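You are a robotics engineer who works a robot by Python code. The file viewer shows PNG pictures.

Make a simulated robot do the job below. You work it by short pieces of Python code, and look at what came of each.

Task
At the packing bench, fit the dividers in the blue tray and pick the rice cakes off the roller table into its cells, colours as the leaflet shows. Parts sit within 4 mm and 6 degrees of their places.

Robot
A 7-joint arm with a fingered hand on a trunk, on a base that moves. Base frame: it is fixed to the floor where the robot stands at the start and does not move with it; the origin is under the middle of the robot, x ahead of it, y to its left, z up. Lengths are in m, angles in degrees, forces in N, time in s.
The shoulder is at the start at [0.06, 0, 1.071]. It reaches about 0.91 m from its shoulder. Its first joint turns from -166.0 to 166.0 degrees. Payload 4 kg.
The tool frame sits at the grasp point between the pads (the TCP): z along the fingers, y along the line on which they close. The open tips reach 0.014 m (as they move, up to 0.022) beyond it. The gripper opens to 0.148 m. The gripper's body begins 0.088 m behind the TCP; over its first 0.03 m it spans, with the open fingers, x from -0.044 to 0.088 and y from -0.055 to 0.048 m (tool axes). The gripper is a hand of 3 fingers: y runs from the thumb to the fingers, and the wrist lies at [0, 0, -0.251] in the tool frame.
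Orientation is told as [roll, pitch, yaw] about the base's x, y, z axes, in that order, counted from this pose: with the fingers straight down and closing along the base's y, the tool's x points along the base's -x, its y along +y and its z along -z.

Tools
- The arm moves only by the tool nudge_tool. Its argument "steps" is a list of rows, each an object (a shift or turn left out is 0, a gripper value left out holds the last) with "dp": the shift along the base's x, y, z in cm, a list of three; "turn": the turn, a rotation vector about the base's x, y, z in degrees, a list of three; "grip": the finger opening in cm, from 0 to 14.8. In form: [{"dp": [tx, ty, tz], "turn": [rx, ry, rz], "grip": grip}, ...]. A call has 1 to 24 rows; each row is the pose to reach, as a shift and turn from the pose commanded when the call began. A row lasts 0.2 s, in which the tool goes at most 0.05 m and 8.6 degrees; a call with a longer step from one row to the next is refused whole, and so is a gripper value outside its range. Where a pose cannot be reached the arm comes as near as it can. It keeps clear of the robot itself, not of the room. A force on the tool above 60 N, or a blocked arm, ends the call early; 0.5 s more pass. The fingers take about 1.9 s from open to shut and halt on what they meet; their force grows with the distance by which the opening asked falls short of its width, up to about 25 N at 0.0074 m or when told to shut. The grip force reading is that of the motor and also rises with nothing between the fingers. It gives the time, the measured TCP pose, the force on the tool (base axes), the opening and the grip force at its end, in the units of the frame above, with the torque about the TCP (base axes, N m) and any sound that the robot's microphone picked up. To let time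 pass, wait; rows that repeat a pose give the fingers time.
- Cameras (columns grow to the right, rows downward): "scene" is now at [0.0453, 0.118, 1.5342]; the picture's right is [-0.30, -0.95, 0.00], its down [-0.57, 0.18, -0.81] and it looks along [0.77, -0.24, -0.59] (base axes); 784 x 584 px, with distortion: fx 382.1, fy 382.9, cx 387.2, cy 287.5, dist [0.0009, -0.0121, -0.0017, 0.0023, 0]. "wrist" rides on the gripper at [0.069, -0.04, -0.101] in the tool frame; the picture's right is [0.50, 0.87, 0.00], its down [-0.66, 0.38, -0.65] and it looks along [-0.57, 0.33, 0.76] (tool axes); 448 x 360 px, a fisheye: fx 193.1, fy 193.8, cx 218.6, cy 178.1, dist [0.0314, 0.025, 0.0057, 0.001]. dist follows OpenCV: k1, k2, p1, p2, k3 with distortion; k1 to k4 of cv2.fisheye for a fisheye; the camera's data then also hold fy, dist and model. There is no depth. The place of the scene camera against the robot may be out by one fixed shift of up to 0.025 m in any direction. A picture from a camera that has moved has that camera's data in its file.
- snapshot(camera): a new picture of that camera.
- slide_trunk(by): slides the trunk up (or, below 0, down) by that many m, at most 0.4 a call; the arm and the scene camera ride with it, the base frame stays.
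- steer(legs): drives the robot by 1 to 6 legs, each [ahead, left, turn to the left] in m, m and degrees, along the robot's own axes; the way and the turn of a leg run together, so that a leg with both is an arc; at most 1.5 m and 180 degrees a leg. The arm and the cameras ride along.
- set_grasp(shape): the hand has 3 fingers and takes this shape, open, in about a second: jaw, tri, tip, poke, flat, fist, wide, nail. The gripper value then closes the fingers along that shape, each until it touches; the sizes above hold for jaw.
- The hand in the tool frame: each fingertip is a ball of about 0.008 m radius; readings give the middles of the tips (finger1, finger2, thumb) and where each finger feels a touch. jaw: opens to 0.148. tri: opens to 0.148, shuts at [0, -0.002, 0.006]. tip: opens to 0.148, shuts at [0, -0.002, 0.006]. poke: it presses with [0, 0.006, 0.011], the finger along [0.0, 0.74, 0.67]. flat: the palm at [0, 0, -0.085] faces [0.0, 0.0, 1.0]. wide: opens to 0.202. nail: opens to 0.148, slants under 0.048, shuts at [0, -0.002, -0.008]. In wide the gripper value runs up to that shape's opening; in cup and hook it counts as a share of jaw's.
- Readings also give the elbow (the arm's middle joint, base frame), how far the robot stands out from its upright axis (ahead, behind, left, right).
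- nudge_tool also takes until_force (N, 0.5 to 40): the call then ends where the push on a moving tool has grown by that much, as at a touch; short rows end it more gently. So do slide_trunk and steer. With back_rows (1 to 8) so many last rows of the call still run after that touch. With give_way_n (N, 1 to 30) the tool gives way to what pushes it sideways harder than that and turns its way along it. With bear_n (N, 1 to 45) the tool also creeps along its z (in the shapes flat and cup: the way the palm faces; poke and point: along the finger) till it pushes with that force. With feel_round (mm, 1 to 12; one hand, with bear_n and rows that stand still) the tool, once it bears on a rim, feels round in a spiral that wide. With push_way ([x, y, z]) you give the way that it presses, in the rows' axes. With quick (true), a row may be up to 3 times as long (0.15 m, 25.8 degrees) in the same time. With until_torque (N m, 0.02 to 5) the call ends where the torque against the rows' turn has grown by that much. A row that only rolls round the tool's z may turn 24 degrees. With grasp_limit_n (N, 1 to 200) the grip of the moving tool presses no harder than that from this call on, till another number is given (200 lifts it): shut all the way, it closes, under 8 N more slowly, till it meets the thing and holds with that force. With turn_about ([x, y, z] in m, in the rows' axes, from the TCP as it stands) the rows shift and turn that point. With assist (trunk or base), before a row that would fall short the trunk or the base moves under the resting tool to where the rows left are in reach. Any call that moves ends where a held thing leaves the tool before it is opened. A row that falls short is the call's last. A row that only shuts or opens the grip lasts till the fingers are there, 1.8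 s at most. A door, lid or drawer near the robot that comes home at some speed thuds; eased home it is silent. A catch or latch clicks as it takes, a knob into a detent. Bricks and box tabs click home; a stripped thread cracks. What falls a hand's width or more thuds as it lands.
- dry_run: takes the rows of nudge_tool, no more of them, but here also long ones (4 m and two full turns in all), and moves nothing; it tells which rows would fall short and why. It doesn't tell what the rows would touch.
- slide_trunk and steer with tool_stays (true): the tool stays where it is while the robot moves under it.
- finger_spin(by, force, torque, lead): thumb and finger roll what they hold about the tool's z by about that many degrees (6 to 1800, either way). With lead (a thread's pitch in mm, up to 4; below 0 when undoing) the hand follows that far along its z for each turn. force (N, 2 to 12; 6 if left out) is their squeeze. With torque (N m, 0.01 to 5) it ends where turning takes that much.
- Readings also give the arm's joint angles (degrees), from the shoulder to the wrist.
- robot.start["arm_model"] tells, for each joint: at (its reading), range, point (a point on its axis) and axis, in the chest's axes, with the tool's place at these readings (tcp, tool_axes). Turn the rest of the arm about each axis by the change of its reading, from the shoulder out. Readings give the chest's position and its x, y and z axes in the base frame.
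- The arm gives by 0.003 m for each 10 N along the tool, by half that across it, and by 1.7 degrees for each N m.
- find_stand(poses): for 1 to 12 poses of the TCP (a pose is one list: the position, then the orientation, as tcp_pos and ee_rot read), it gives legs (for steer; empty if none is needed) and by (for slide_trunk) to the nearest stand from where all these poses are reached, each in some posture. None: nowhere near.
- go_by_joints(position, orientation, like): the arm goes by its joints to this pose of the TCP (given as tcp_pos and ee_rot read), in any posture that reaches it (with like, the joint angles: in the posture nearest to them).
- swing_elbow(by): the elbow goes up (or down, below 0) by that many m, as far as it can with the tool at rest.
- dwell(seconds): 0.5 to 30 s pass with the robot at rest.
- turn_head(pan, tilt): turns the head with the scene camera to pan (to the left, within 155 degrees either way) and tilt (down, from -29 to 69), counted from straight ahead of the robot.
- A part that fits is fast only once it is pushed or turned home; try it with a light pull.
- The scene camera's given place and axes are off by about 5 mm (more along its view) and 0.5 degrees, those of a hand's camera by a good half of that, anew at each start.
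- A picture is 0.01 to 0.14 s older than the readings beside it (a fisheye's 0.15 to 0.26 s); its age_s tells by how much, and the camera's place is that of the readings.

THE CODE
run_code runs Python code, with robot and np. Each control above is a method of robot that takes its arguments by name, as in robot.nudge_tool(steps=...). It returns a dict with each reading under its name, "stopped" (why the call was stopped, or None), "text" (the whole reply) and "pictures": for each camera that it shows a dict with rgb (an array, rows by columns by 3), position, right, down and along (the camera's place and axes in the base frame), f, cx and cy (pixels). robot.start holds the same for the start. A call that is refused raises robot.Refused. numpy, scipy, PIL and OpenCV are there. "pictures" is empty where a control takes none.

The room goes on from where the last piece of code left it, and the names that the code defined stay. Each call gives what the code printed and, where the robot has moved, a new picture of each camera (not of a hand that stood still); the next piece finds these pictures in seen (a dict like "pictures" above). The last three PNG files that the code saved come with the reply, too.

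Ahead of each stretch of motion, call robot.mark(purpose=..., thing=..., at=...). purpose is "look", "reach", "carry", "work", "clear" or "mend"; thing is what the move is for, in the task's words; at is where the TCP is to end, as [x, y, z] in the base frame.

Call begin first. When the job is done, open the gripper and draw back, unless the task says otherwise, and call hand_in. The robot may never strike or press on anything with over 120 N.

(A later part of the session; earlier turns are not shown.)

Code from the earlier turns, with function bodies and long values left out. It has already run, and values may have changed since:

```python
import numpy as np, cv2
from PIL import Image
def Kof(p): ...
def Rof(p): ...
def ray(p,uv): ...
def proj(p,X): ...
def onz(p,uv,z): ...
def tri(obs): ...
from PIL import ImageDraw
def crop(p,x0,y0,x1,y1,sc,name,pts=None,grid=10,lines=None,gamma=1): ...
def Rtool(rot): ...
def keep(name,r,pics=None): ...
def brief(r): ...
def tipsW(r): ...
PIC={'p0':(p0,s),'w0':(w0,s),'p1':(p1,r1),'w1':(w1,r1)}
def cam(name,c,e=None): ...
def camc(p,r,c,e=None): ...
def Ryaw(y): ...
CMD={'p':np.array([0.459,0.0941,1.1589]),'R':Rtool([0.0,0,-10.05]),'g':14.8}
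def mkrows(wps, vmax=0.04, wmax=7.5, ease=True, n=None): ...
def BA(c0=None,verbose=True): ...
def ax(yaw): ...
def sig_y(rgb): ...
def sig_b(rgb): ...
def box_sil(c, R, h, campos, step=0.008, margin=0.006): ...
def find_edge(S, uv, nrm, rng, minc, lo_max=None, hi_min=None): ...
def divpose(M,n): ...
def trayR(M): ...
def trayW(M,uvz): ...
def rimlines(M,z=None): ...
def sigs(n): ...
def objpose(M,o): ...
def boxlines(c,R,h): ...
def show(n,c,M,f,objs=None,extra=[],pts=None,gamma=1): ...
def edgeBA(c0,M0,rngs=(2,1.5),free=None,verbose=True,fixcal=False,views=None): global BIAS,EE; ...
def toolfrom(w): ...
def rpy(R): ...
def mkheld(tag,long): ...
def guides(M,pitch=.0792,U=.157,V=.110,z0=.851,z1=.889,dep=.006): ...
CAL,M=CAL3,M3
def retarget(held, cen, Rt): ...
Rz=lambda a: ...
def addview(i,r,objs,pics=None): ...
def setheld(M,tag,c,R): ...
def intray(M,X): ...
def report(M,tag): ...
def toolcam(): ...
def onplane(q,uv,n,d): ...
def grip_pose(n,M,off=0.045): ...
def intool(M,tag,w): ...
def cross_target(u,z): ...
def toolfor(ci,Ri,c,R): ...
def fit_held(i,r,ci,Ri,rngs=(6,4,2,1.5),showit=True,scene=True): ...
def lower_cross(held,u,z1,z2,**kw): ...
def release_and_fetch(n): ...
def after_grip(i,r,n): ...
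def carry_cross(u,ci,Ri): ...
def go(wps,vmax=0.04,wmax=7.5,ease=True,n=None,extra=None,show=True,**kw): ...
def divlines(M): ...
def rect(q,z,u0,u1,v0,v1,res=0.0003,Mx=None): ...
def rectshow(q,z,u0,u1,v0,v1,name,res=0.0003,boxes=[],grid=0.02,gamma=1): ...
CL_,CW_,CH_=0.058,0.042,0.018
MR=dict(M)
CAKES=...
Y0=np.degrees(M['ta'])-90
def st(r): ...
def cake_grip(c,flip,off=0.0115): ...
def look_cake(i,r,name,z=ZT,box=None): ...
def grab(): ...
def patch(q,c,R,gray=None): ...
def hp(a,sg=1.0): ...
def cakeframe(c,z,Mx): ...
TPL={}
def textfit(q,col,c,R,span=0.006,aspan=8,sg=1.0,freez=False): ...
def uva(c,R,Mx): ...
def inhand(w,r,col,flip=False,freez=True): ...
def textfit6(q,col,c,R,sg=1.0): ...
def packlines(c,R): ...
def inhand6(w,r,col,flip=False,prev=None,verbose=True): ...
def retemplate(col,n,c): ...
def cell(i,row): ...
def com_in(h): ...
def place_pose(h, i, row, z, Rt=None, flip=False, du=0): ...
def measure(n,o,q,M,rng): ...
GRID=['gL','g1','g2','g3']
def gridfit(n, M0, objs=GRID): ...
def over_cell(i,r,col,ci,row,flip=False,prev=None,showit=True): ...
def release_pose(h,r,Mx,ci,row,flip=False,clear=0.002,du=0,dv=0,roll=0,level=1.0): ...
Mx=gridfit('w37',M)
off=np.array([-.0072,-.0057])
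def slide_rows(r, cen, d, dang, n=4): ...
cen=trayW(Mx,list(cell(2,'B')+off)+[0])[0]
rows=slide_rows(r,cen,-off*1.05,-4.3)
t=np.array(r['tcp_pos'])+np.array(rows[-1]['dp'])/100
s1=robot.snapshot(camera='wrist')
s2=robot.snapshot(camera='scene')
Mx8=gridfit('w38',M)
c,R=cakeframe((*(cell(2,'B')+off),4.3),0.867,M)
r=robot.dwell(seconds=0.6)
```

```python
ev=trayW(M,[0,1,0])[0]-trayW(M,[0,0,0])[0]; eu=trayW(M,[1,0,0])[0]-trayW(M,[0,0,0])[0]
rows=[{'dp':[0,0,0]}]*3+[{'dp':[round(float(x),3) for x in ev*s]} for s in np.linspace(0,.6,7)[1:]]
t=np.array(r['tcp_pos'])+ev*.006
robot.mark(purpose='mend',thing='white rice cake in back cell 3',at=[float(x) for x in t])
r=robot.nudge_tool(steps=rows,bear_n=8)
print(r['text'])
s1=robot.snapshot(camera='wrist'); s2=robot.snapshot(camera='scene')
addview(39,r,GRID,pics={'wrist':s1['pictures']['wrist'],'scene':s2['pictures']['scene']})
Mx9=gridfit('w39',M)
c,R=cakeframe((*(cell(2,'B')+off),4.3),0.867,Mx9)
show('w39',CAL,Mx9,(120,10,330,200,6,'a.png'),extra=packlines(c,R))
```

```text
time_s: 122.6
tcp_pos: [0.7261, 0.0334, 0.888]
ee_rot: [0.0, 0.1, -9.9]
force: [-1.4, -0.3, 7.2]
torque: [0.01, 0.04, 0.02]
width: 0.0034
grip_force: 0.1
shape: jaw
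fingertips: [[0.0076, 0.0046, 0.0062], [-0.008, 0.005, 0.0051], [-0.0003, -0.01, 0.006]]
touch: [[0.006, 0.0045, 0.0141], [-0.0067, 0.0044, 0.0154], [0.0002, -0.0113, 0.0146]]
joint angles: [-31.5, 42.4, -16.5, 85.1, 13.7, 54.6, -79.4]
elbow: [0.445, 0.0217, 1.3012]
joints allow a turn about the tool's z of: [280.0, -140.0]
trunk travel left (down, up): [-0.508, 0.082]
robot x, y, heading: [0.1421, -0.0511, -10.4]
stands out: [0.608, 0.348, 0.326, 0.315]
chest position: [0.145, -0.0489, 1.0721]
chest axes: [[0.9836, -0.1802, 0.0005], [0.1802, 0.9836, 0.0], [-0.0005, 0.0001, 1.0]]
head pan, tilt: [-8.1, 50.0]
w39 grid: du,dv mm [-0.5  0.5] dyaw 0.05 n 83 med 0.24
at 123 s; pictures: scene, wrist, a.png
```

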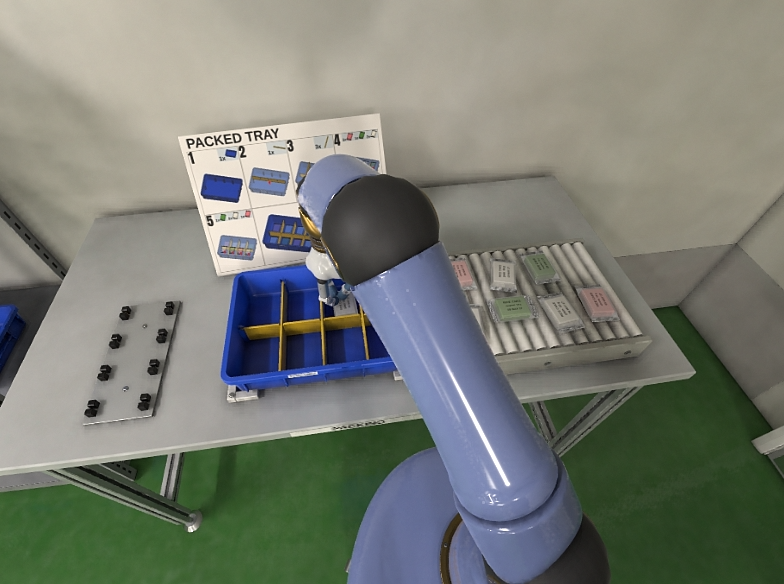

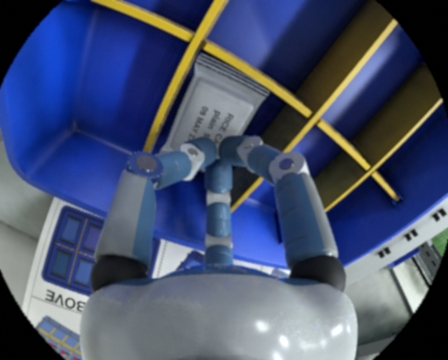

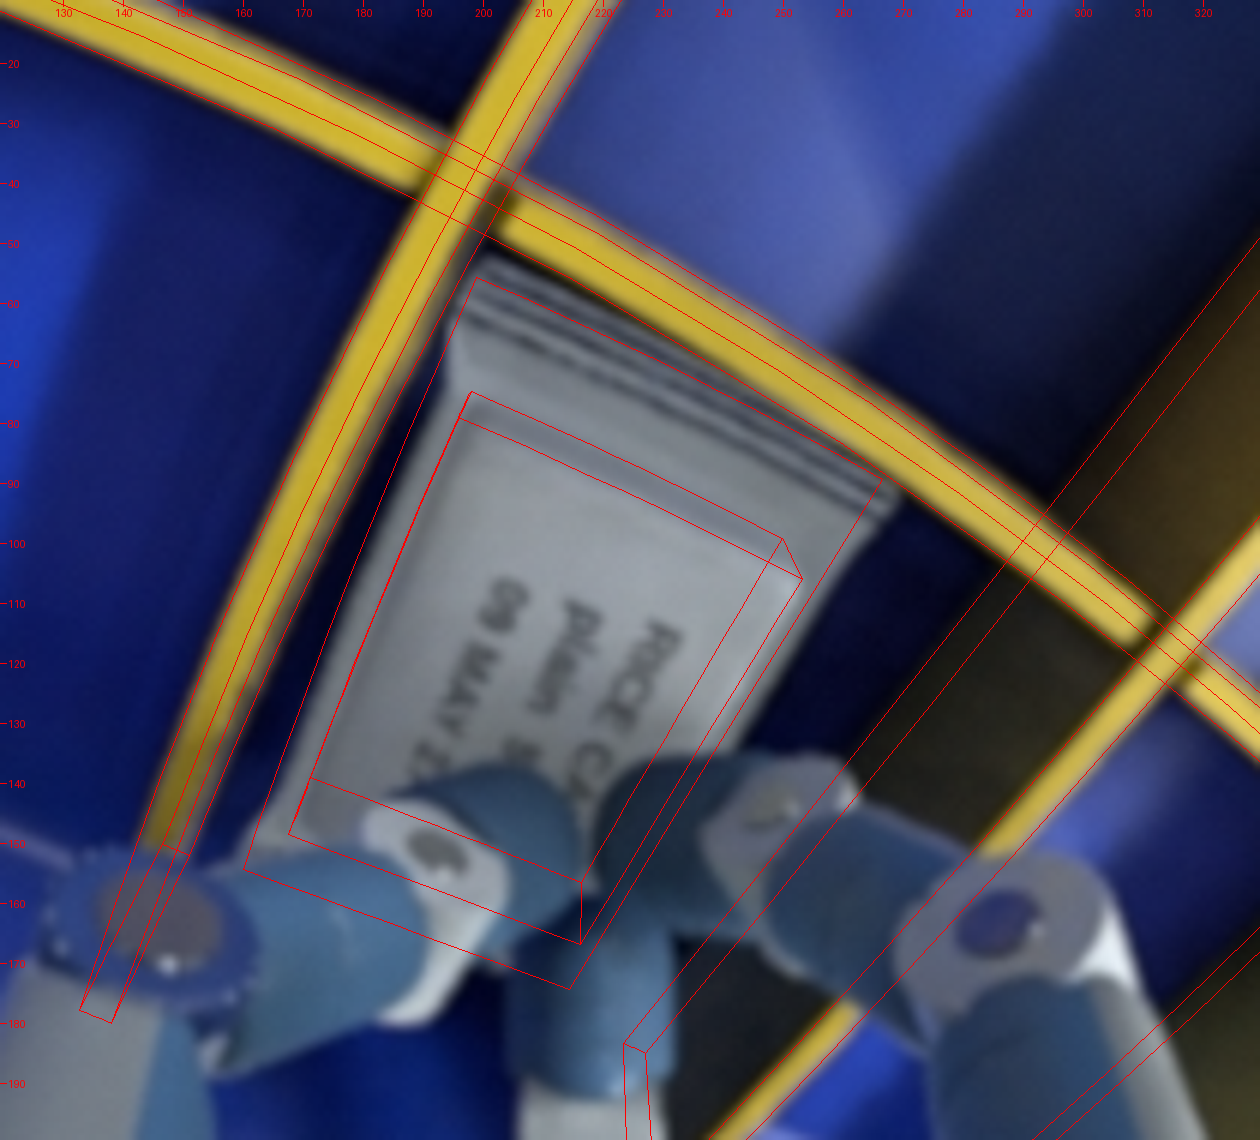

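```python
p0=robot.start['pictures']['wrist']; print(robot.start['width'],robot.start['fingertips'])
Image.fromarray(p0['rgb']).resize((1344,1080),Image.LANCZOS).save('a.png')
print([(k,PIC[k][1].get('width')) for k in PIC if k[0]=='w'])
```

```text
0.1479 [[0.0714, 0.0411, 0.0055], [-0.071, 0.0413, 0.0056], [0.0001, -0.0814, 0.0065]]
[('w0', 0.1479), ('w1', 0.1479), ('w2', 0.1064), ('w3', 0.0393), ('w4', 0.0047), ('w5', 0.0047), ('w6', 0.0047), ('w7', 0.0047), ('w8', 0.0047), ('w9', 0.0347), ('w10', 0.0338), ('w11', 0.0046), ('w12', 0.0046), ('w13', 0.0046), ('w14', 0.005), ('w15', 0.0022), ('w16', 0.0026), ('w17', 0.0026), ('w19', 0.0055), ('w20', 0.0057), ('w21', 0.0059), ('w22', 0.0059), ('w23', 0.0059), ('w25', 0.0893), ('w26', 0.0841), ('w27', 0.0756), ('w28', 0.0613), ('w29', 0.0507), ('w30', 0.0748), ('w31', 0.0901), ('w32', 0.0564), ('w33', 0.0901), ('w34', 0.066), ('w35', 0.0654), ('w36', 0.0658), ('w37', 0.0658), ('w38', 0.0039), ('w39', 0.0034)]
at 123 s; pictures: a.png
```

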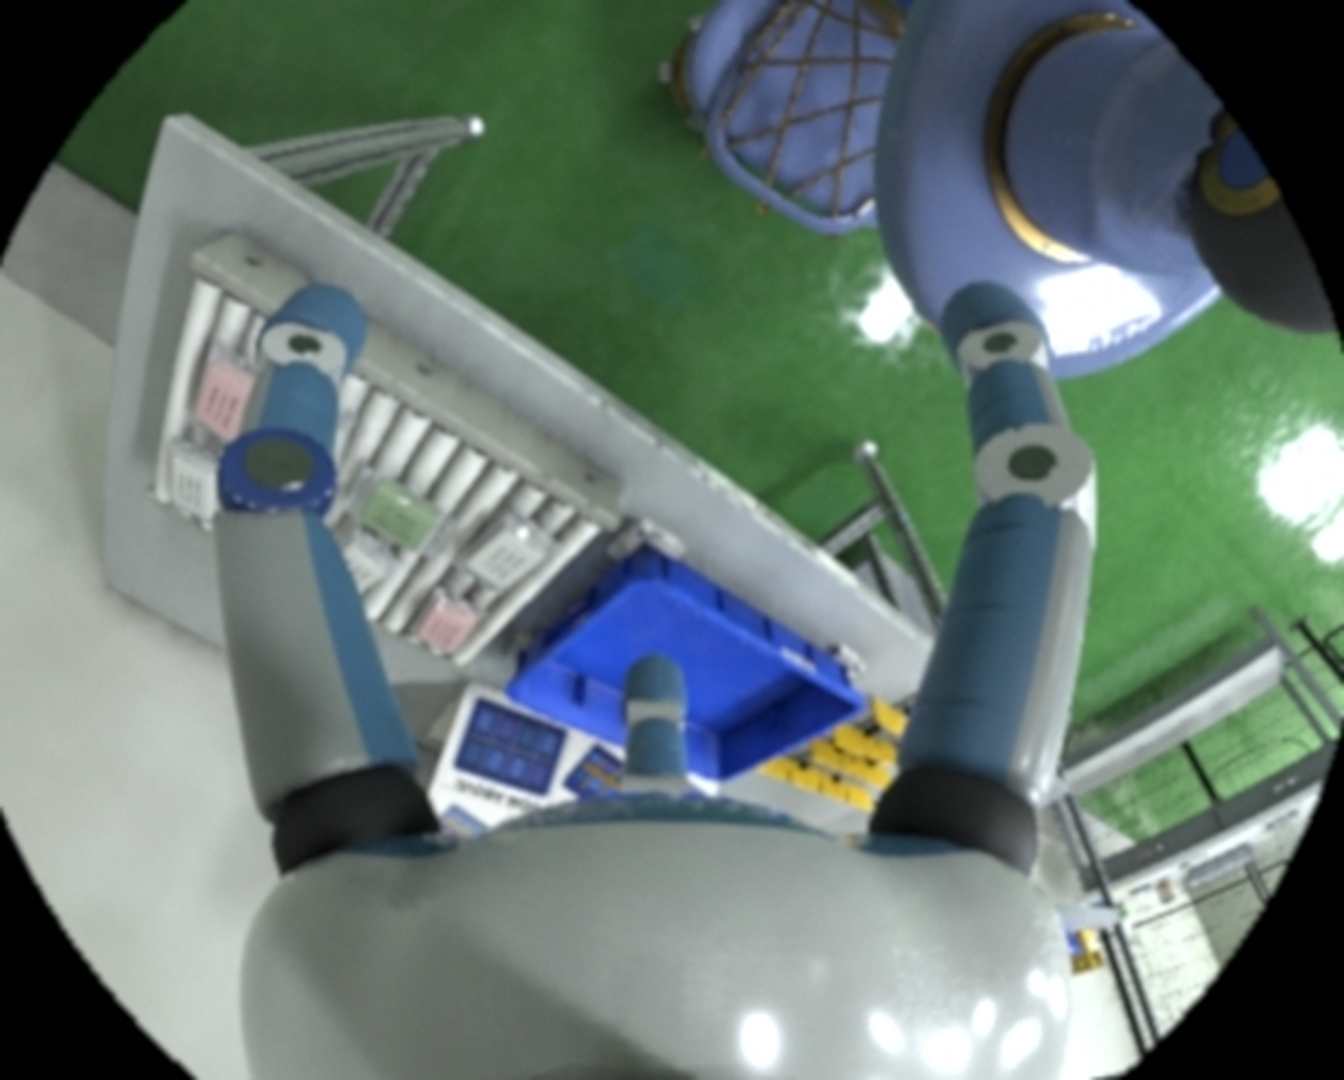

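```python
def intool(n,px,xoff):
    q=cam(n,CAL); t,Rt=toolfrom(PIC[n][0]); d=np.array(ray(q,np.array([px],float))).reshape(-1,3)[-1]
    o=Rt.T@(np.array(q['position'])-t); d=Rt.T@d; s=(xoff-o[0])/d[0]; return o+s*d
for n,j3,j2 in(('w0',(303/3,345/3),(278/3,463/3)),('w37',(452/3,406/3),(298/3,462/3)),('w39',(120+437/6,10+853/6),(120+160/6,10+915/6))):
    a=intool(n,j3,.008); b=intool(n,j2,.010); tip=np.array(PIC[n][1]['fingertips'][2])
    print(n,'tip',tip,'j3',a.round(4),'j2',b.round(4),'slant',np.degrees(np.arctan2(tip[1]-a[1],tip[2]-a[2])).round(1),'len',np.hypot(*(tip-a)[1:]).round(4))
```

```text
w0 tip [ 0.0001 -0.0814  0.0065] j3 [ 0.008  -0.0793 -0.0115] j2 [ 0.01   -0.0664 -0.0439] slant -6.6 len 0.0181
w37 tip [-0.0007 -0.0403  0.0046] j3 [ 0.008  -0.0484 -0.0102] j2 [ 0.01   -0.0641 -0.0421] slant 28.9 len 0.0168
w39 tip [-0.0003 -0.01    0.006 ] j3 [ 0.008  -0.022  -0.0081] j2 [ 0.01   -0.0436 -0.035 ] slant 40.4 len 0.0185
at 123 s; pictures: none, as the robot has not moved
```

```python
CMD['p']=np.array(r['tcp_pos']); CMD['R']=Rtool(r['ee_rot']); CMD['g']=0.4
psi=25; Rt=Ryaw(Y0+psi)
T=cell(2,'B')+off+[.002,-.010]
tp=trayW(M,[T[0],T[1],0])[0]-Rt@[0,-.082,0]
for k,tip in(('f1',[.071,.041,0]),('f2',[-.071,.041,0]),('th',[0,-.082,0])): print(k,intray(M,tp+Rt@tip)[0,:2].round(4))
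p=CMD['p']
robot.mark(purpose='mend',thing='white rice cake in back cell 3',at=[float(tp[0]),float(tp[1]),0.912])
r=go([([p[0],p[1],0.918],Y0,0.4),([(p[0]+tp[0])/2,(p[1]+tp[1])/2,0.924],Y0+psi/2,8),([tp[0],tp[1],0.914],Y0+psi,14.8)],vmax=0.011,extra=[{},{}])
addview(40,r,GRID); Mx=gridfit('w40',M)
c,R,sc=textfit(cam('w40',CAL),'white',*cakeframe((*(cell(2,'B')+off),4.3),0.867,Mx),span=.003,aspan=4); x=uva(c,R,Mx); print(np.round((x[:2]-cell(2,'B'))*1000,1),x[2],sc)
t,Rr=toolfrom(seen['wrist']); L=[np.linspace(t+Rr@tip,np.r_[(t+Rr@tip)[:2],0.869],10) for tip in np.array(r['fingertips'])]
show('w40',CAL,Mx,(0,0,448,360,3,'a.png'),extra=packlines(c,R)+L)
```

```text
f1 [ 0.0365 -0.0763]
f2 [0.0965 0.0524]
th [-0.045  0.04 ]
{'time_s': 125.9, 'tcp_pos': [0.6833, 0.1025, 0.9125], 'ee_rot': [-0.2, 0.1, 14.8], 'force': [-0.3, 0.4, 0.6], 'torque': [0.01, -0.02, -0.03], 'width': 0.133, 'grip_force': 0.0, 'fingertips': [[0.0671, 0.0385, 0.0056], [-0.0671, 0.0392, 0.0061], [-0.0001, -0.0787, 0.0071]], 'joint angles': [-36.4, 35.8, -10.1, 91.1, 7.1, 53.9, -91.2], 'stopped': None}
[]
cmd [0.6822 0.1033 0.914 ] err mm [ 1.1 -0.8 -1.5]
w40 grid: du,dv mm [-0.5  0.4] dyaw 0.07 n 82 med 0.2
[-6.6 -5.7] 3.486195614500616 0.6202446222305298
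at 126 s; pictures: scene, wrist, a.png
```

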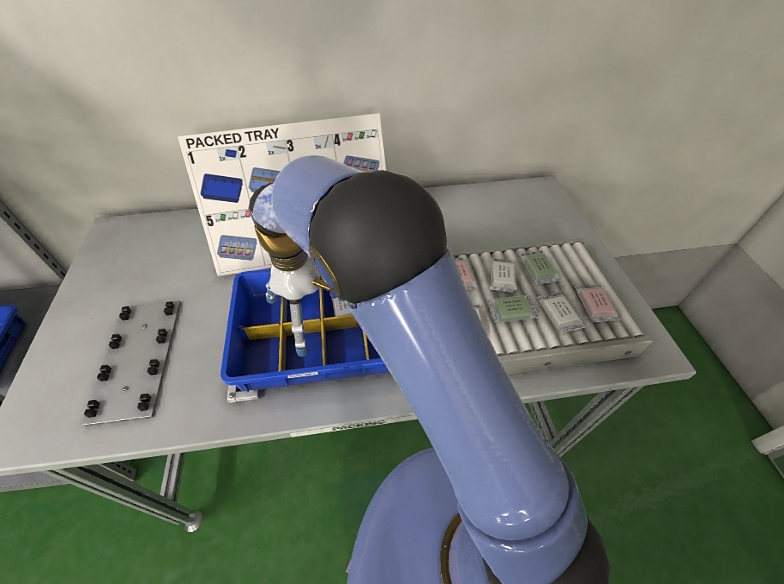

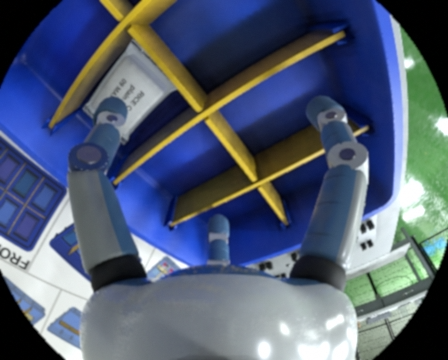

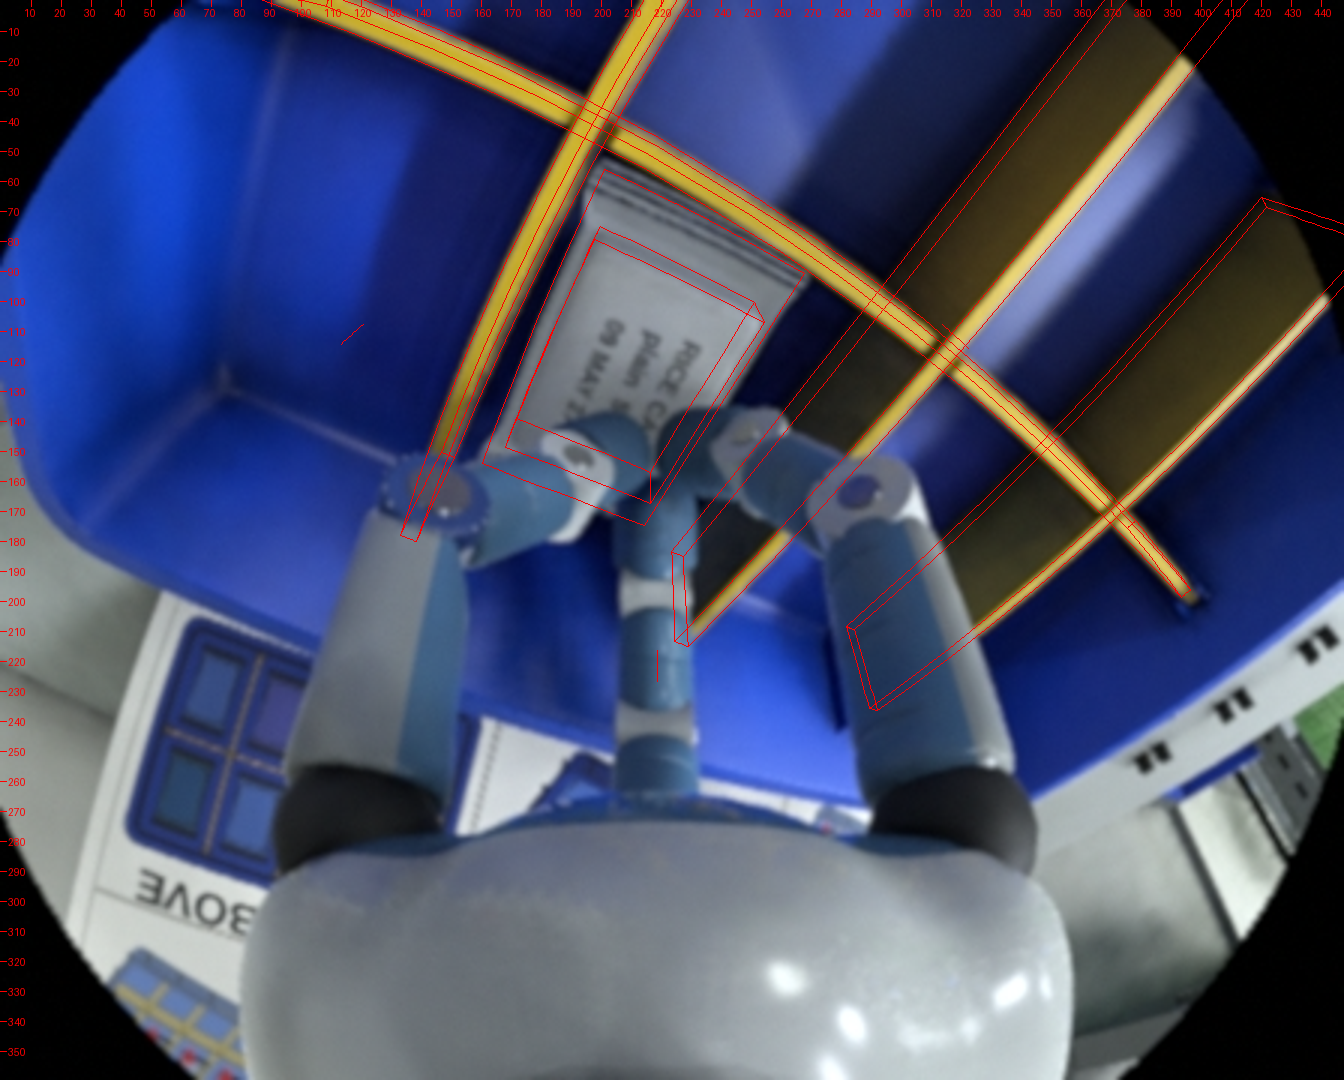

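```python
def snap(i,r,objs=GRID):
    global seen
    seen={k:robot.snapshot(camera=k)['pictures'][k] for k in('wrist','scene')}
    addview(i,r,objs,pics=seen)
snap(40,r); Mx=gridfit('w40',M)
c,R,sc=textfit(cam('w40',CAL),'white',*cakeframe((*(cell(2,'B')+off),4.3),0.867,Mx),span=.003,aspan=4); x=uva(c,R,Mx); print(np.round((x[:2]-cell(2,'B'))*1000,1),x[2],sc)
t,Rr=toolfrom(seen['wrist']); TIPS=np.array([[.071,.041,.006],[-.071,.041,.006],[0,-.082,.006]])
L=[np.linspace(t+Rr@tip,np.r_[(t+Rr@tip)[:2],0.869],10) for tip in TIPS]
print(intray(Mx,t+TIPS@Rr.T))
show('w40',CAL,Mx,(0,0,448,360,3,'a.png'),extra=packlines(c,R)+L)
```

```text
w40 grid: du,dv mm [ 1.1 -0.8] dyaw 0.04 n 101 med 0.21
[-6.9 -5.5] 5.856541662787663 0.6086304187774658
[[ 0.0369 -0.0739  0.9058]
 [ 0.0968  0.0548  0.9057]
 [-0.0446  0.0423  0.9057]]
at 126 s; pictures: a.png
```

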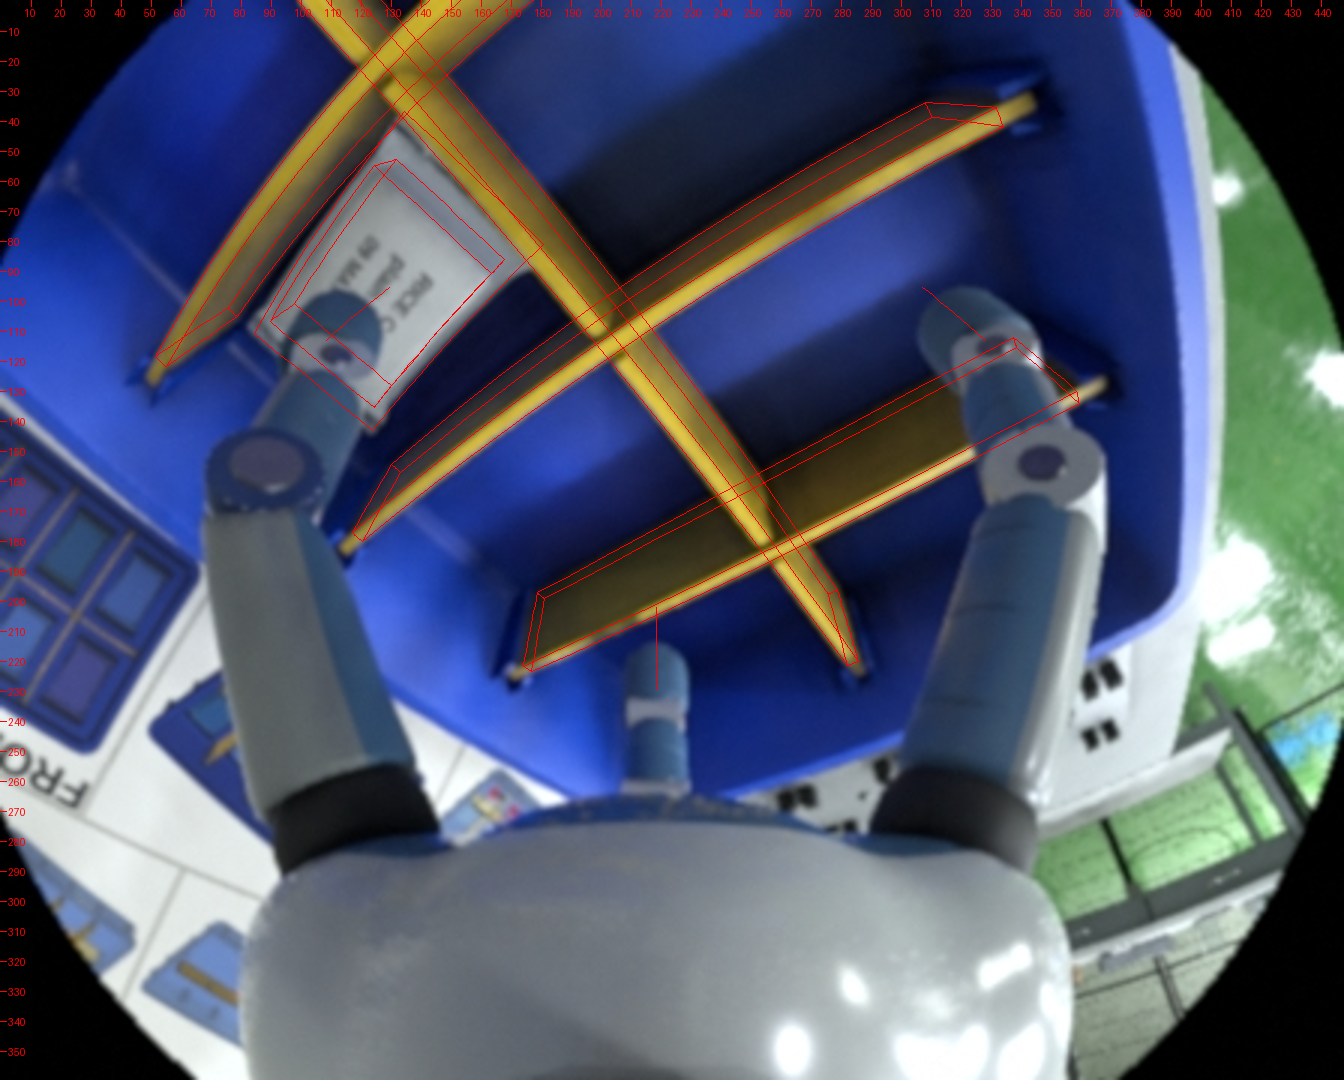

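```python
D=eu*.0072+ev*.0057
p=CMD['p'].copy()
robot.mark(purpose='mend',thing='white rice cake in back cell 3',at=[float(p[0]+D[0]),float(p[1]+D[1]),0.887])
r=go([([p[0],p[1],0.8905],CMD['R'])],vmax=0.008,ease=False)
p1=np.array(r['tcp_pos'])
rows=[{'dp':[0,0,0]}]*3+[{'dp':[round(float(x),3) for x in D*100*s]} for s in (.2,.4,.6,.8,1,1)]
r=robot.nudge_tool(steps=rows,bear_n=3); st(r); print(r['tcp_pos'],(np.array(r['tcp_pos'])-p1)@np.array([eu,ev]).T)
snap(41,r); Mx=gridfit('w41',M)
c,R=cakeframe((*cell(2,'B'),3),0.867,Mx)
show('w41',CAL,Mx,(60,10,220,170,7,'a.png'),extra=packlines(c,R))
c,R=cakeframe((*cell(2,'B'),3),0.867,M)
show('p41',CAL,M,(300,265,390,345,12,'b.png'),extra=packlines(c,R))
```

```text
{'time_s': 127.1, 'tcp_pos': [0.6822, 0.1052, 0.8881], 'ee_rot': [-0.2, 0.2, 14.8], 'force': [0.7, 0.9, 0.5], 'torque': [0.0, 0.03, 0.03], 'width': 0.1466, 'grip_force': 0.0, 'fingertips': [[0.0709, 0.0409, 0.0061], [-0.0717, 0.0415, 0.0063], [-0.0002, -0.0823, 0.0048]], 'joint angles': [-36.0, 37.9, -9.4, 92.1, 7.3, 50.8, -91.3], 'stopped': None}
[]
cmd [0.6822 0.1033 0.8905] err mm [ 0.   1.9 -2.4]
129.3 w 0.148 F 0.1 force [-0.8, -0.7, 4.2] tips [[0.0709, 0.0409, 0.0061], [-0.0717, 0.0415, 0.0063], [0.0006, -0.0833, 0.0058]] touch [None, None, [0.0012, -0.0826, 0.0123]]
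[0.6903, 0.1081, 0.885] [0.0043 0.0075]
w41 grid: du,dv mm [-0.8 -0.5] dyaw 0.09 n 95 med 0.11
at 129 s; pictures: scene, wrist, a.png, b.png
```

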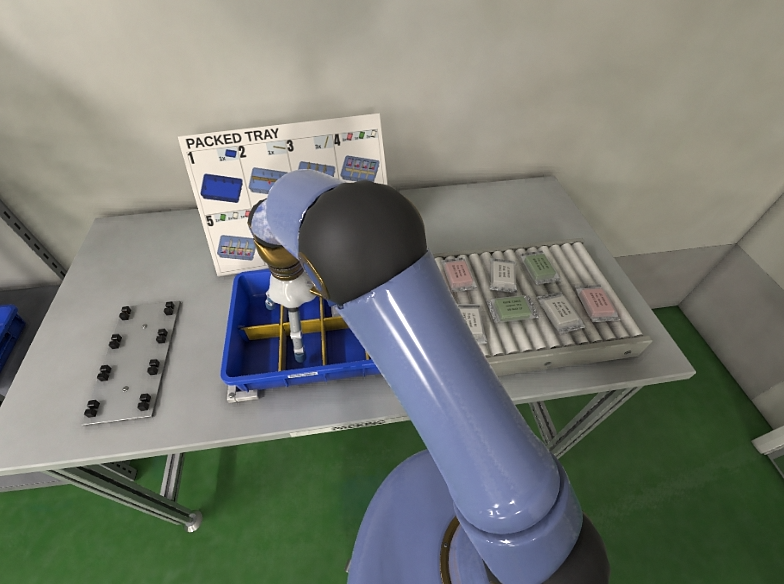

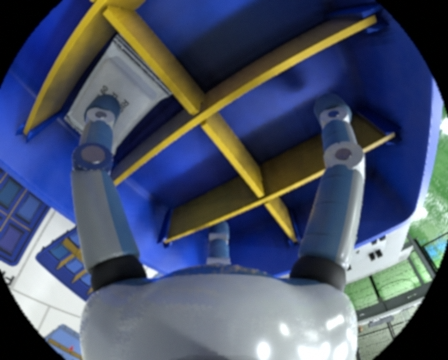

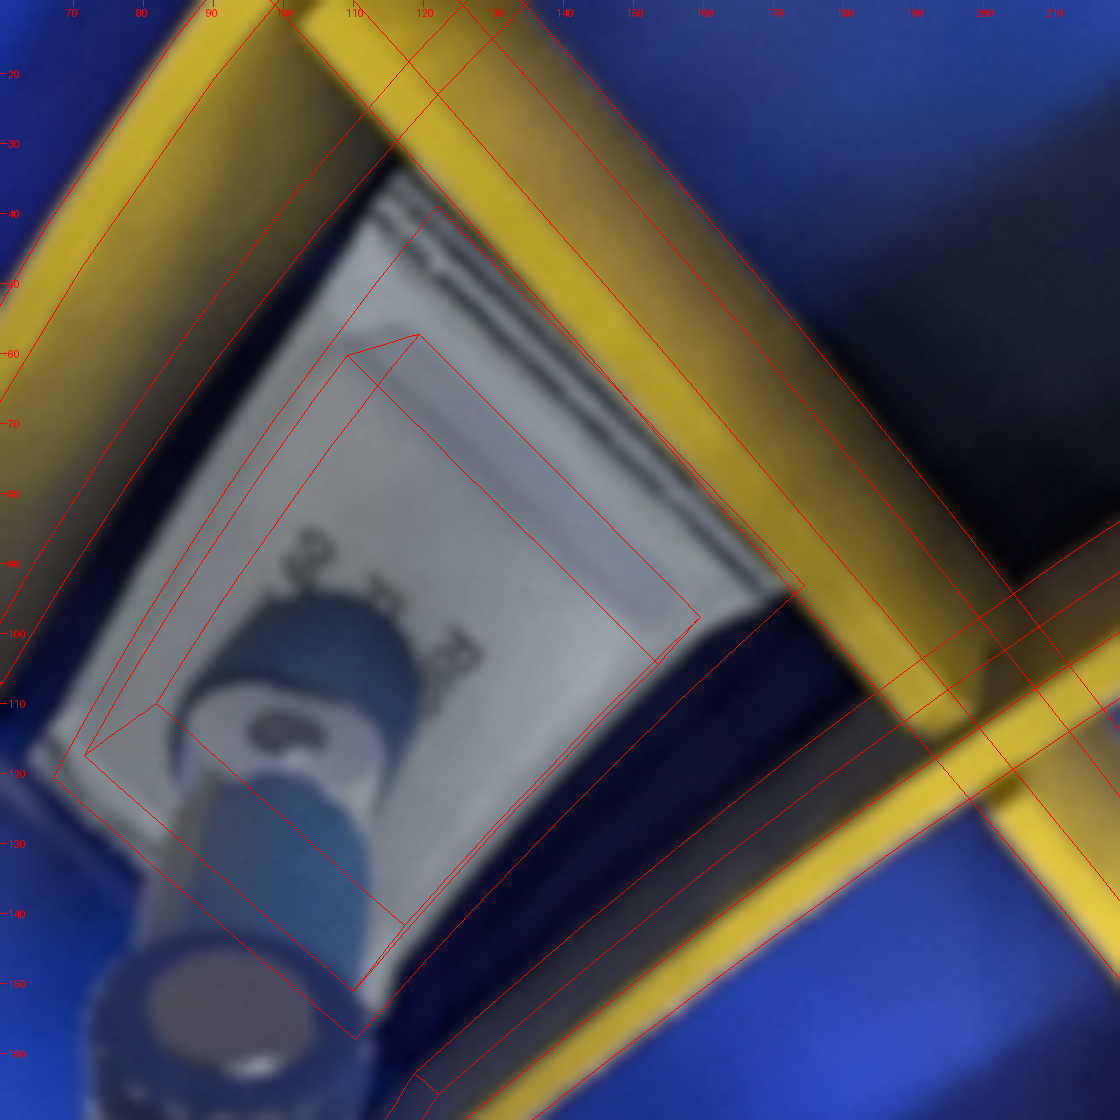

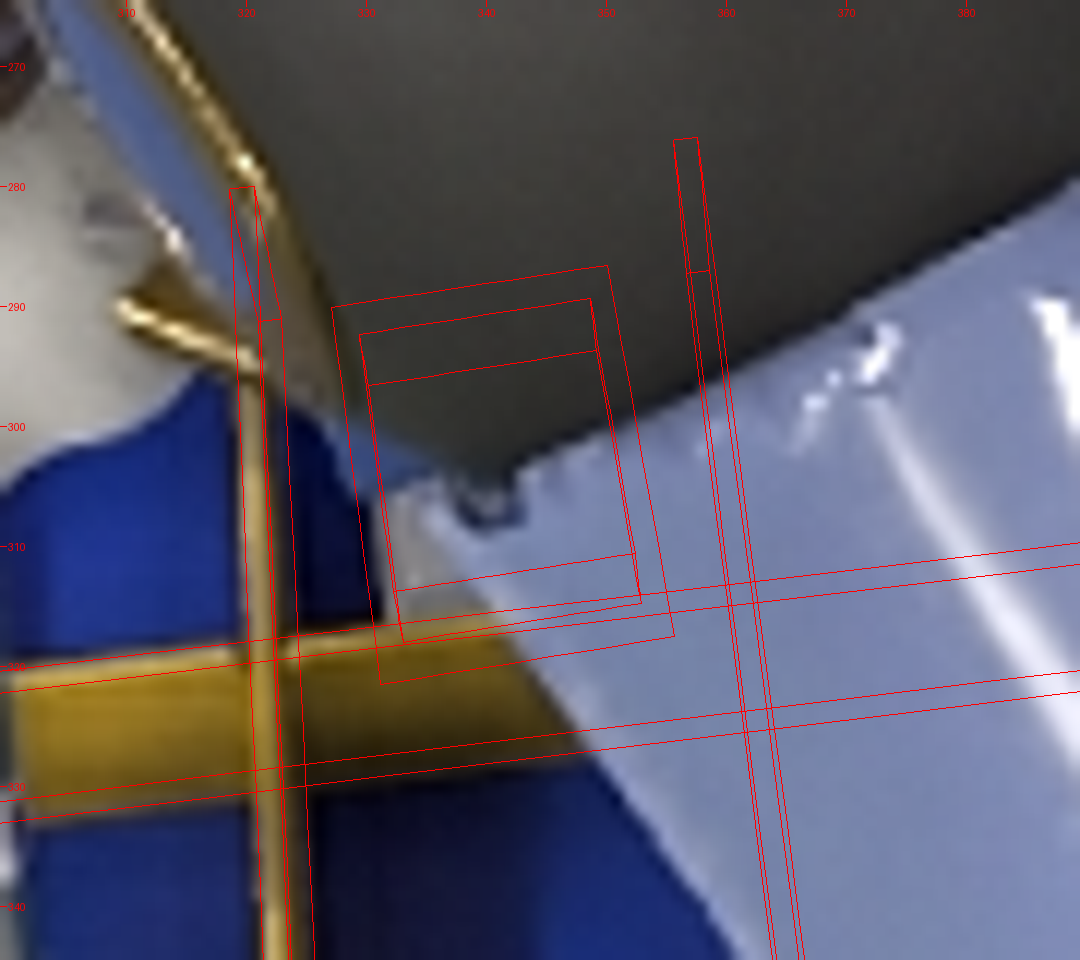

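```python
print(TPL['white'].shape)
def packview(q,c,R,dz=-0.008,res=0.00025,hl=0.055,hw=0.04):
    X,Y=np.meshgrid(np.arange(-hl,hl,res)+res/2,np.arange(hw,-hw,-res)-res/2)
    P=c+np.stack([X,Y,np.full_like(X,dz)],-1).reshape(-1,3)@R.T; uv=proj(q,P).reshape(X.shape+(2,)).astype(np.float32)
    im=Image.fromarray(cv2.remap(q['rgb'],uv[...,0],uv[...,1],cv2.INTER_CUBIC)).resize((X.shape[1]*2,X.shape[0]*2)); d=ImageDraw.Draw(im)
    f=lambda x,y:((x+hl)/res*2,(hw-y)/res*2)
    d.line([f(*p) for p in((.0435,.027),(.0435,-.027),(-.0435,-.027),(-.0435,.027),(.0435,.027))],fill=(255,0,0))
    return im
Mx7=gridfit('w37',M)
a=packview(cam('w37',CAL),*cakeframe((*(cell(2,'B')+off),4.3),0.867,Mx7))
b=packview(cam('w41',CAL),*cakeframe((*(cell(2,'B')+[-.002,0]),3),0.867,Mx))
im=Image.new('RGB',(a.width,a.height*2)); im.paste(a,(0,0)); im.paste(b,(0,a.height)); im.save('a.png')
```

```text
(76, 111)
w37 grid: du,dv mm [ 1.  -0.5] dyaw 0.21 n 97 med 0.38
at 129 s; pictures: a.png
```

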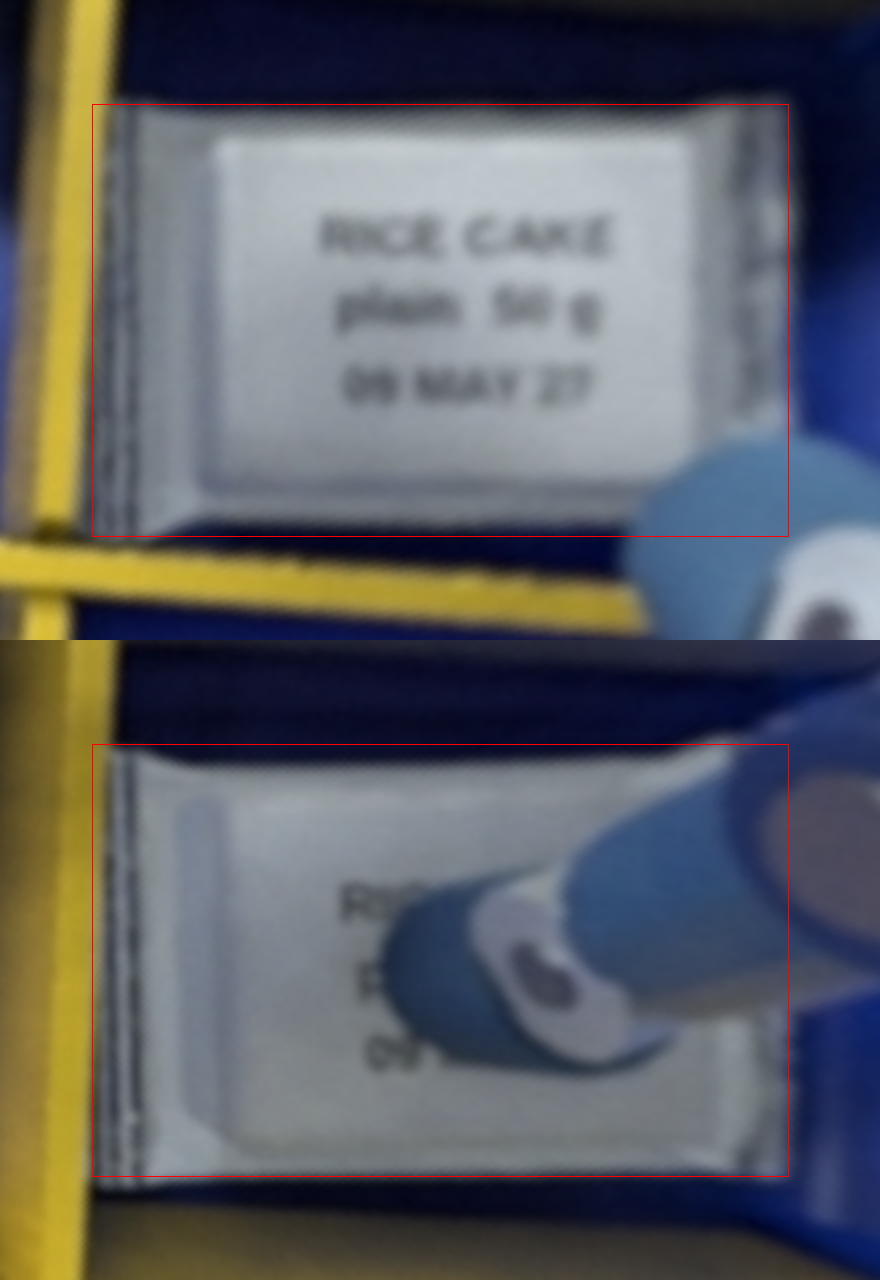

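```python
t=np.array(r['tcp_pos']); th=t+Rtool(r['ee_rot'])@[0,-.082,.006]
rows=slide_rows(r,th,[.003,0],-4,n=3)
robot.mark(purpose='mend',thing='white rice cake in back cell 3',at=[float(x) for x in t+np.array(rows[-1]['dp'])/100])
r=robot.nudge_tool(steps=rows+[rows[-1]],bear_n=3); st(r); print(r['tcp_pos'],r['ee_rot'],(np.array(r['tcp_pos'])+Rtool(r['ee_rot'])@[0,-.082,.006]-th)@np.array([eu,ev]).T)
snap(42,r); Mx=gridfit('w42',M)
b=packview(cam('w42',CAL),*cakeframe((*cell(2,'B'),3),0.867,Mx))
im=Image.new('RGB',(a.width,a.height*2)); im.paste(a,(0,0)); im.paste(b,(0,a.height)); im.save('a.png')
```

```text
130.5 w 0.1471 F 0.2 force [-1.0, -1.5, 4.5] tips [[0.0709, 0.0409, 0.0061], [-0.0717, 0.0415, 0.0063], [-0.0004, -0.0815, 0.0061]] touch [None, None, [-0.0007, -0.0831, 0.0122]]
[0.6955, 0.1134, 0.8853] [-0.3, 0.2, 10.9] [ 0.0041 -0.0007]
w42 grid: du,dv mm [ 1.  -1.3] dyaw -0.03 n 96 med 0.12
at 130 s; pictures: scene, wrist, a.png
```

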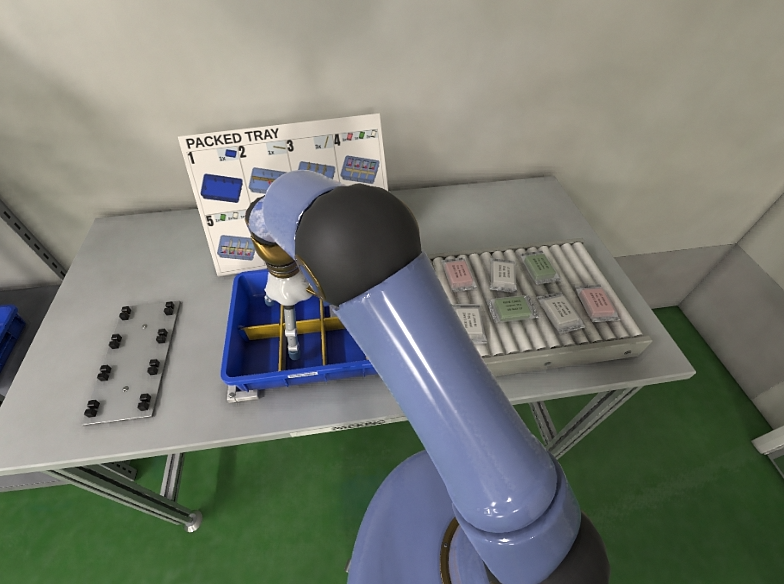

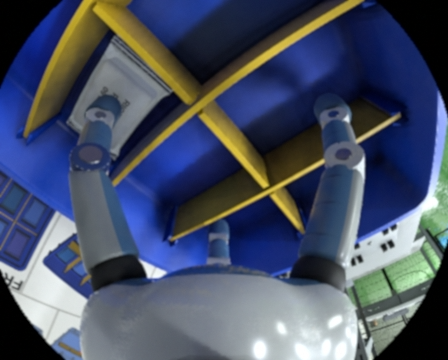

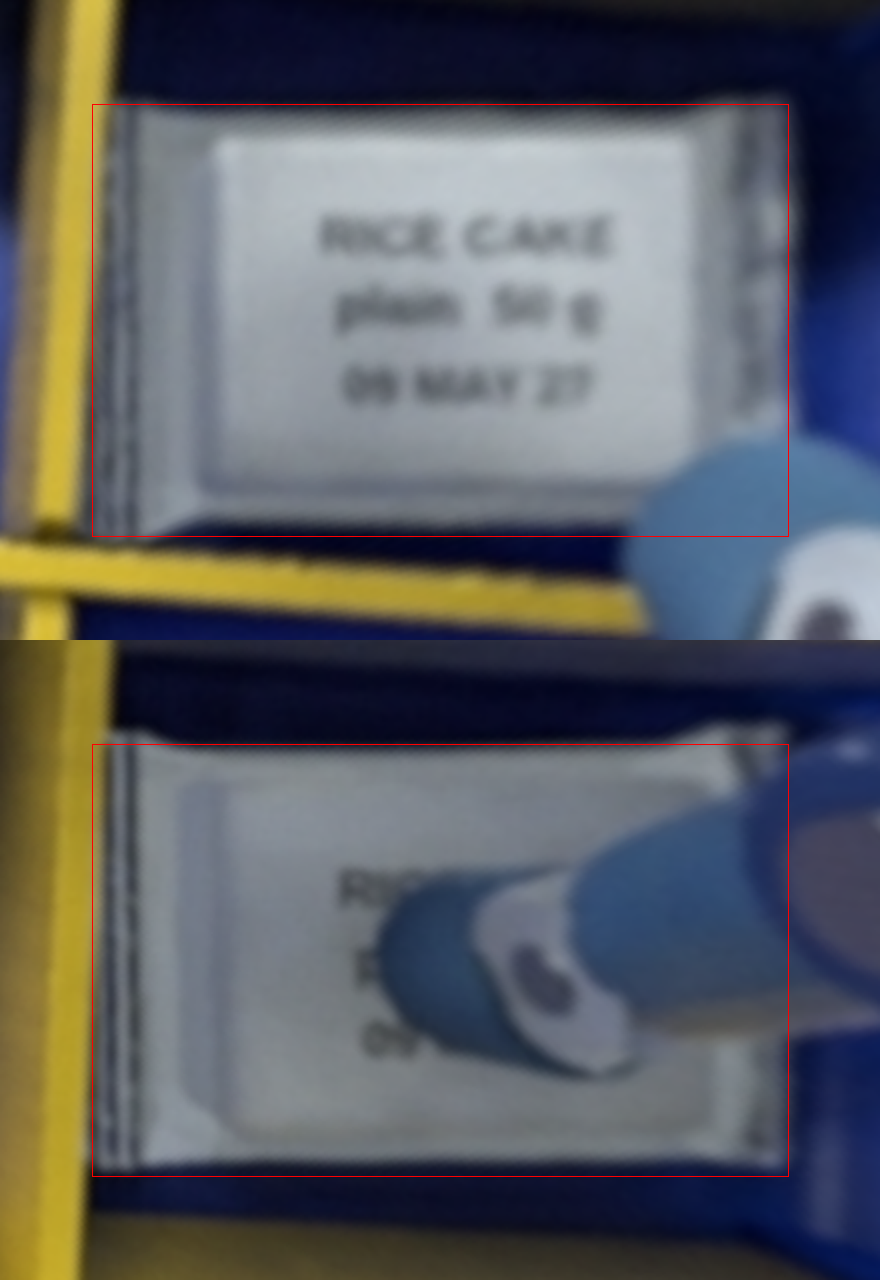

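```python
for k in ['w26','w27','w28','w29','w30','w32','w34','w35']:
    rr=PIC[k][1]; f=np.array(rr['fingertips']); print(k,rr['tcp_pos'][2],rr['width'],rr['grip_force'],f.tolist(),'gap',round(f[:2,1].mean()-f[2,1],4),rr.get('touch'))
rectshow(cam('p42',CAL),0.907,-0.21,-0.61,-0.19,0.16,'a.png',res=0.0003,boxes=[v+(CL_,CW_) for k,v in CAKES.items() if k!='whiteB4'])
print(CAKES, MR)
for k in ['w25','w31','w33']: print(k,intray(MR,PIC[k][1]['tcp_pos']),PIC[k][1]['ee_rot'])
rectshow(cam('w25',CAL),0.907,-0.21,-0.61,-0.19,0.16,'b.png',res=0.0003)
```

```text
w26 0.9547 0.0841 0.1 [[0.0424, 0.0249, 0.0061], [-0.0434, 0.0249, 0.0062], [-0.0002, -0.0504, 0.0059]] gap 0.0753 None
w27 0.9243 0.0756 0.9 [[0.0405, 0.023, 0.0047], [-0.0404, 0.0228, 0.0046], [0.0002, -0.0449, 0.0061]] gap 0.0678 [[0.0408, 0.0204, 0.0128], [-0.0411, 0.0218, 0.0142], [0.0014, -0.0457, 0.0127]]
w28 0.9279 0.0613 0.1 [[0.0229, 0.0151, 0.0059], [-0.0227, 0.014, 0.0056], [0.0003, -0.0525, 0.006]] gap 0.067 [[0.0231, 0.0079, 0.0083], [-0.023, 0.0079, 0.0079], [-0.0004, -0.0464, 0.0083]]
w29 0.9368 0.0507 5.0 [[0.0049, 0.0053, 0.0047], [-0.008, 0.0046, 0.0037], [0.0001, -0.0583, 0.006]] gap 0.0632 [[0.0039, 0.0021, 0.0079], [-0.0047, 0.002, 0.0055], [-0.0004, -0.0517, 0.0076]]
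w30 0.937 0.0748 0.1 [[0.0305, 0.0179, 0.0062], [-0.0321, 0.0182, 0.0053], [-0.0003, -0.0537, 0.0055]] gap 0.0718 None
w32 0.9285 0.0564 7.5 [[0.0029, 0.0097, 0.0035], [-0.0133, 0.0073, 0.0024], [0.0003, -0.0574, 0.0062]] gap 0.0659 [[0.003, 0.0036, 0.0053], None, [-0.0004, -0.0523, 0.0081]]
w34 0.9464 0.066 3.9 [[0.0322, 0.0205, 0.0053], [-0.0307, 0.0208, 0.0048], [0.0, -0.0433, 0.0061]] gap 0.064 [[0.0323, 0.0154, 0.0071], [-0.0318, 0.0147, 0.0089], [0.0003, -0.0365, 0.0067]]
w35 0.9348 0.0654 3.2 [[0.0324, 0.0213, 0.0055], [-0.0307, 0.0208, 0.0048], [0.0, -0.0433, 0.0061]] gap 0.0643 [[0.032, 0.0142, 0.0078], [-0.0312, 0.0143, 0.0081], [0.0004, -0.0373, 0.0081]]
{'pinkB': (-0.2885, 0.0538, 1.3), 'whiteB2': (-0.379, 0.0395, -18), 'greenB': (-0.463, 0.05, 2), 'whiteB4': (-0.5543, 0.0528, 6.3), 'whiteF1': (-0.276, -0.0685, -7.5), 'greenF': (-0.3685, -0.047, -90), 'whiteF3': (-0.456, -0.068, 6), 'pinkF': (-0.5365, -0.0565, -2.5)} {'Lx': np.float64(0.8316482760523721), 'Ly': np.float64(0.42230377681061937), 'La': np.float64(1.392948974650955), 'Ll': np.float64(0.0029594988370190848), 'd1x': np.float64(0.6501277499422431), 'd1y': np.float64(0.44616148675649153), 'd1a': np.float64(1.3581290492119464), 'd1l': np.float64(0.003201744902815145), 'd2x': np.float64(0.7111773585829536), 'd2y': np.float64(0.43698550740307746), 'd2a': np.float64(1.4485042109246258), 'd2l': np.float64(-0.000567784841053523), 'd3x': np.float64(0.7632408351411627), 'd3y': np.float64(0.43494612846621206), 'd3a': np.float64(1.3931519127671512), 'd3l': np.float64(-0.0018417721978913422), 'LL': np.float64(0.31355665840649355), 'CL': np.float64(0.21857251427974125), 'H': np.float64(0.03754197539936873), 'T': np.float64(0.004373469062003812), 'z0': np.float64(0.8535921356462601), 'tx': 0.6717, 'ty': 0.0753, 'ta':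 np.float64(1.392423677241076), 'tU': np.float64(0.17384839871436122), 'tV': np.float64(0.12635336153144344), 'tz': np.float64(0.9146604168712824), 'tzl': np.float64(0.9026601643068994), 'H5x': np.float64(0.6736850730593821), 'H5y': np.float64(0.07612067507209275), 'H5z': np.float64(0.9448225768482404), 'H5a': np.float64(1.387066092577813), 'H5p': np.float64(-0.02412324265901057), 'H5l': np.float64(-0.08161081787857868), 'H9x': np.float64(0.6728776719253452), 'H9y': np.float64(0.07561029752487994), 'H9z': 0.87, 'H9a': np.float64(1.393476680892458), 'H9p': np.float64(0.0), 'H9l': np.float64(0.0)}
w25 [[-0.3206 -0.0516  1.0221]] [0.0, 0.0, -10.3]
w31 [[-0.5335  0.0514  0.9537]] [0.4, 0.1, -3.6]
w33 [[-0.5491  0.0631  0.9273]] [0.3, 0.3, -17.4]
at 130 s; pictures: a.png, b.png
```

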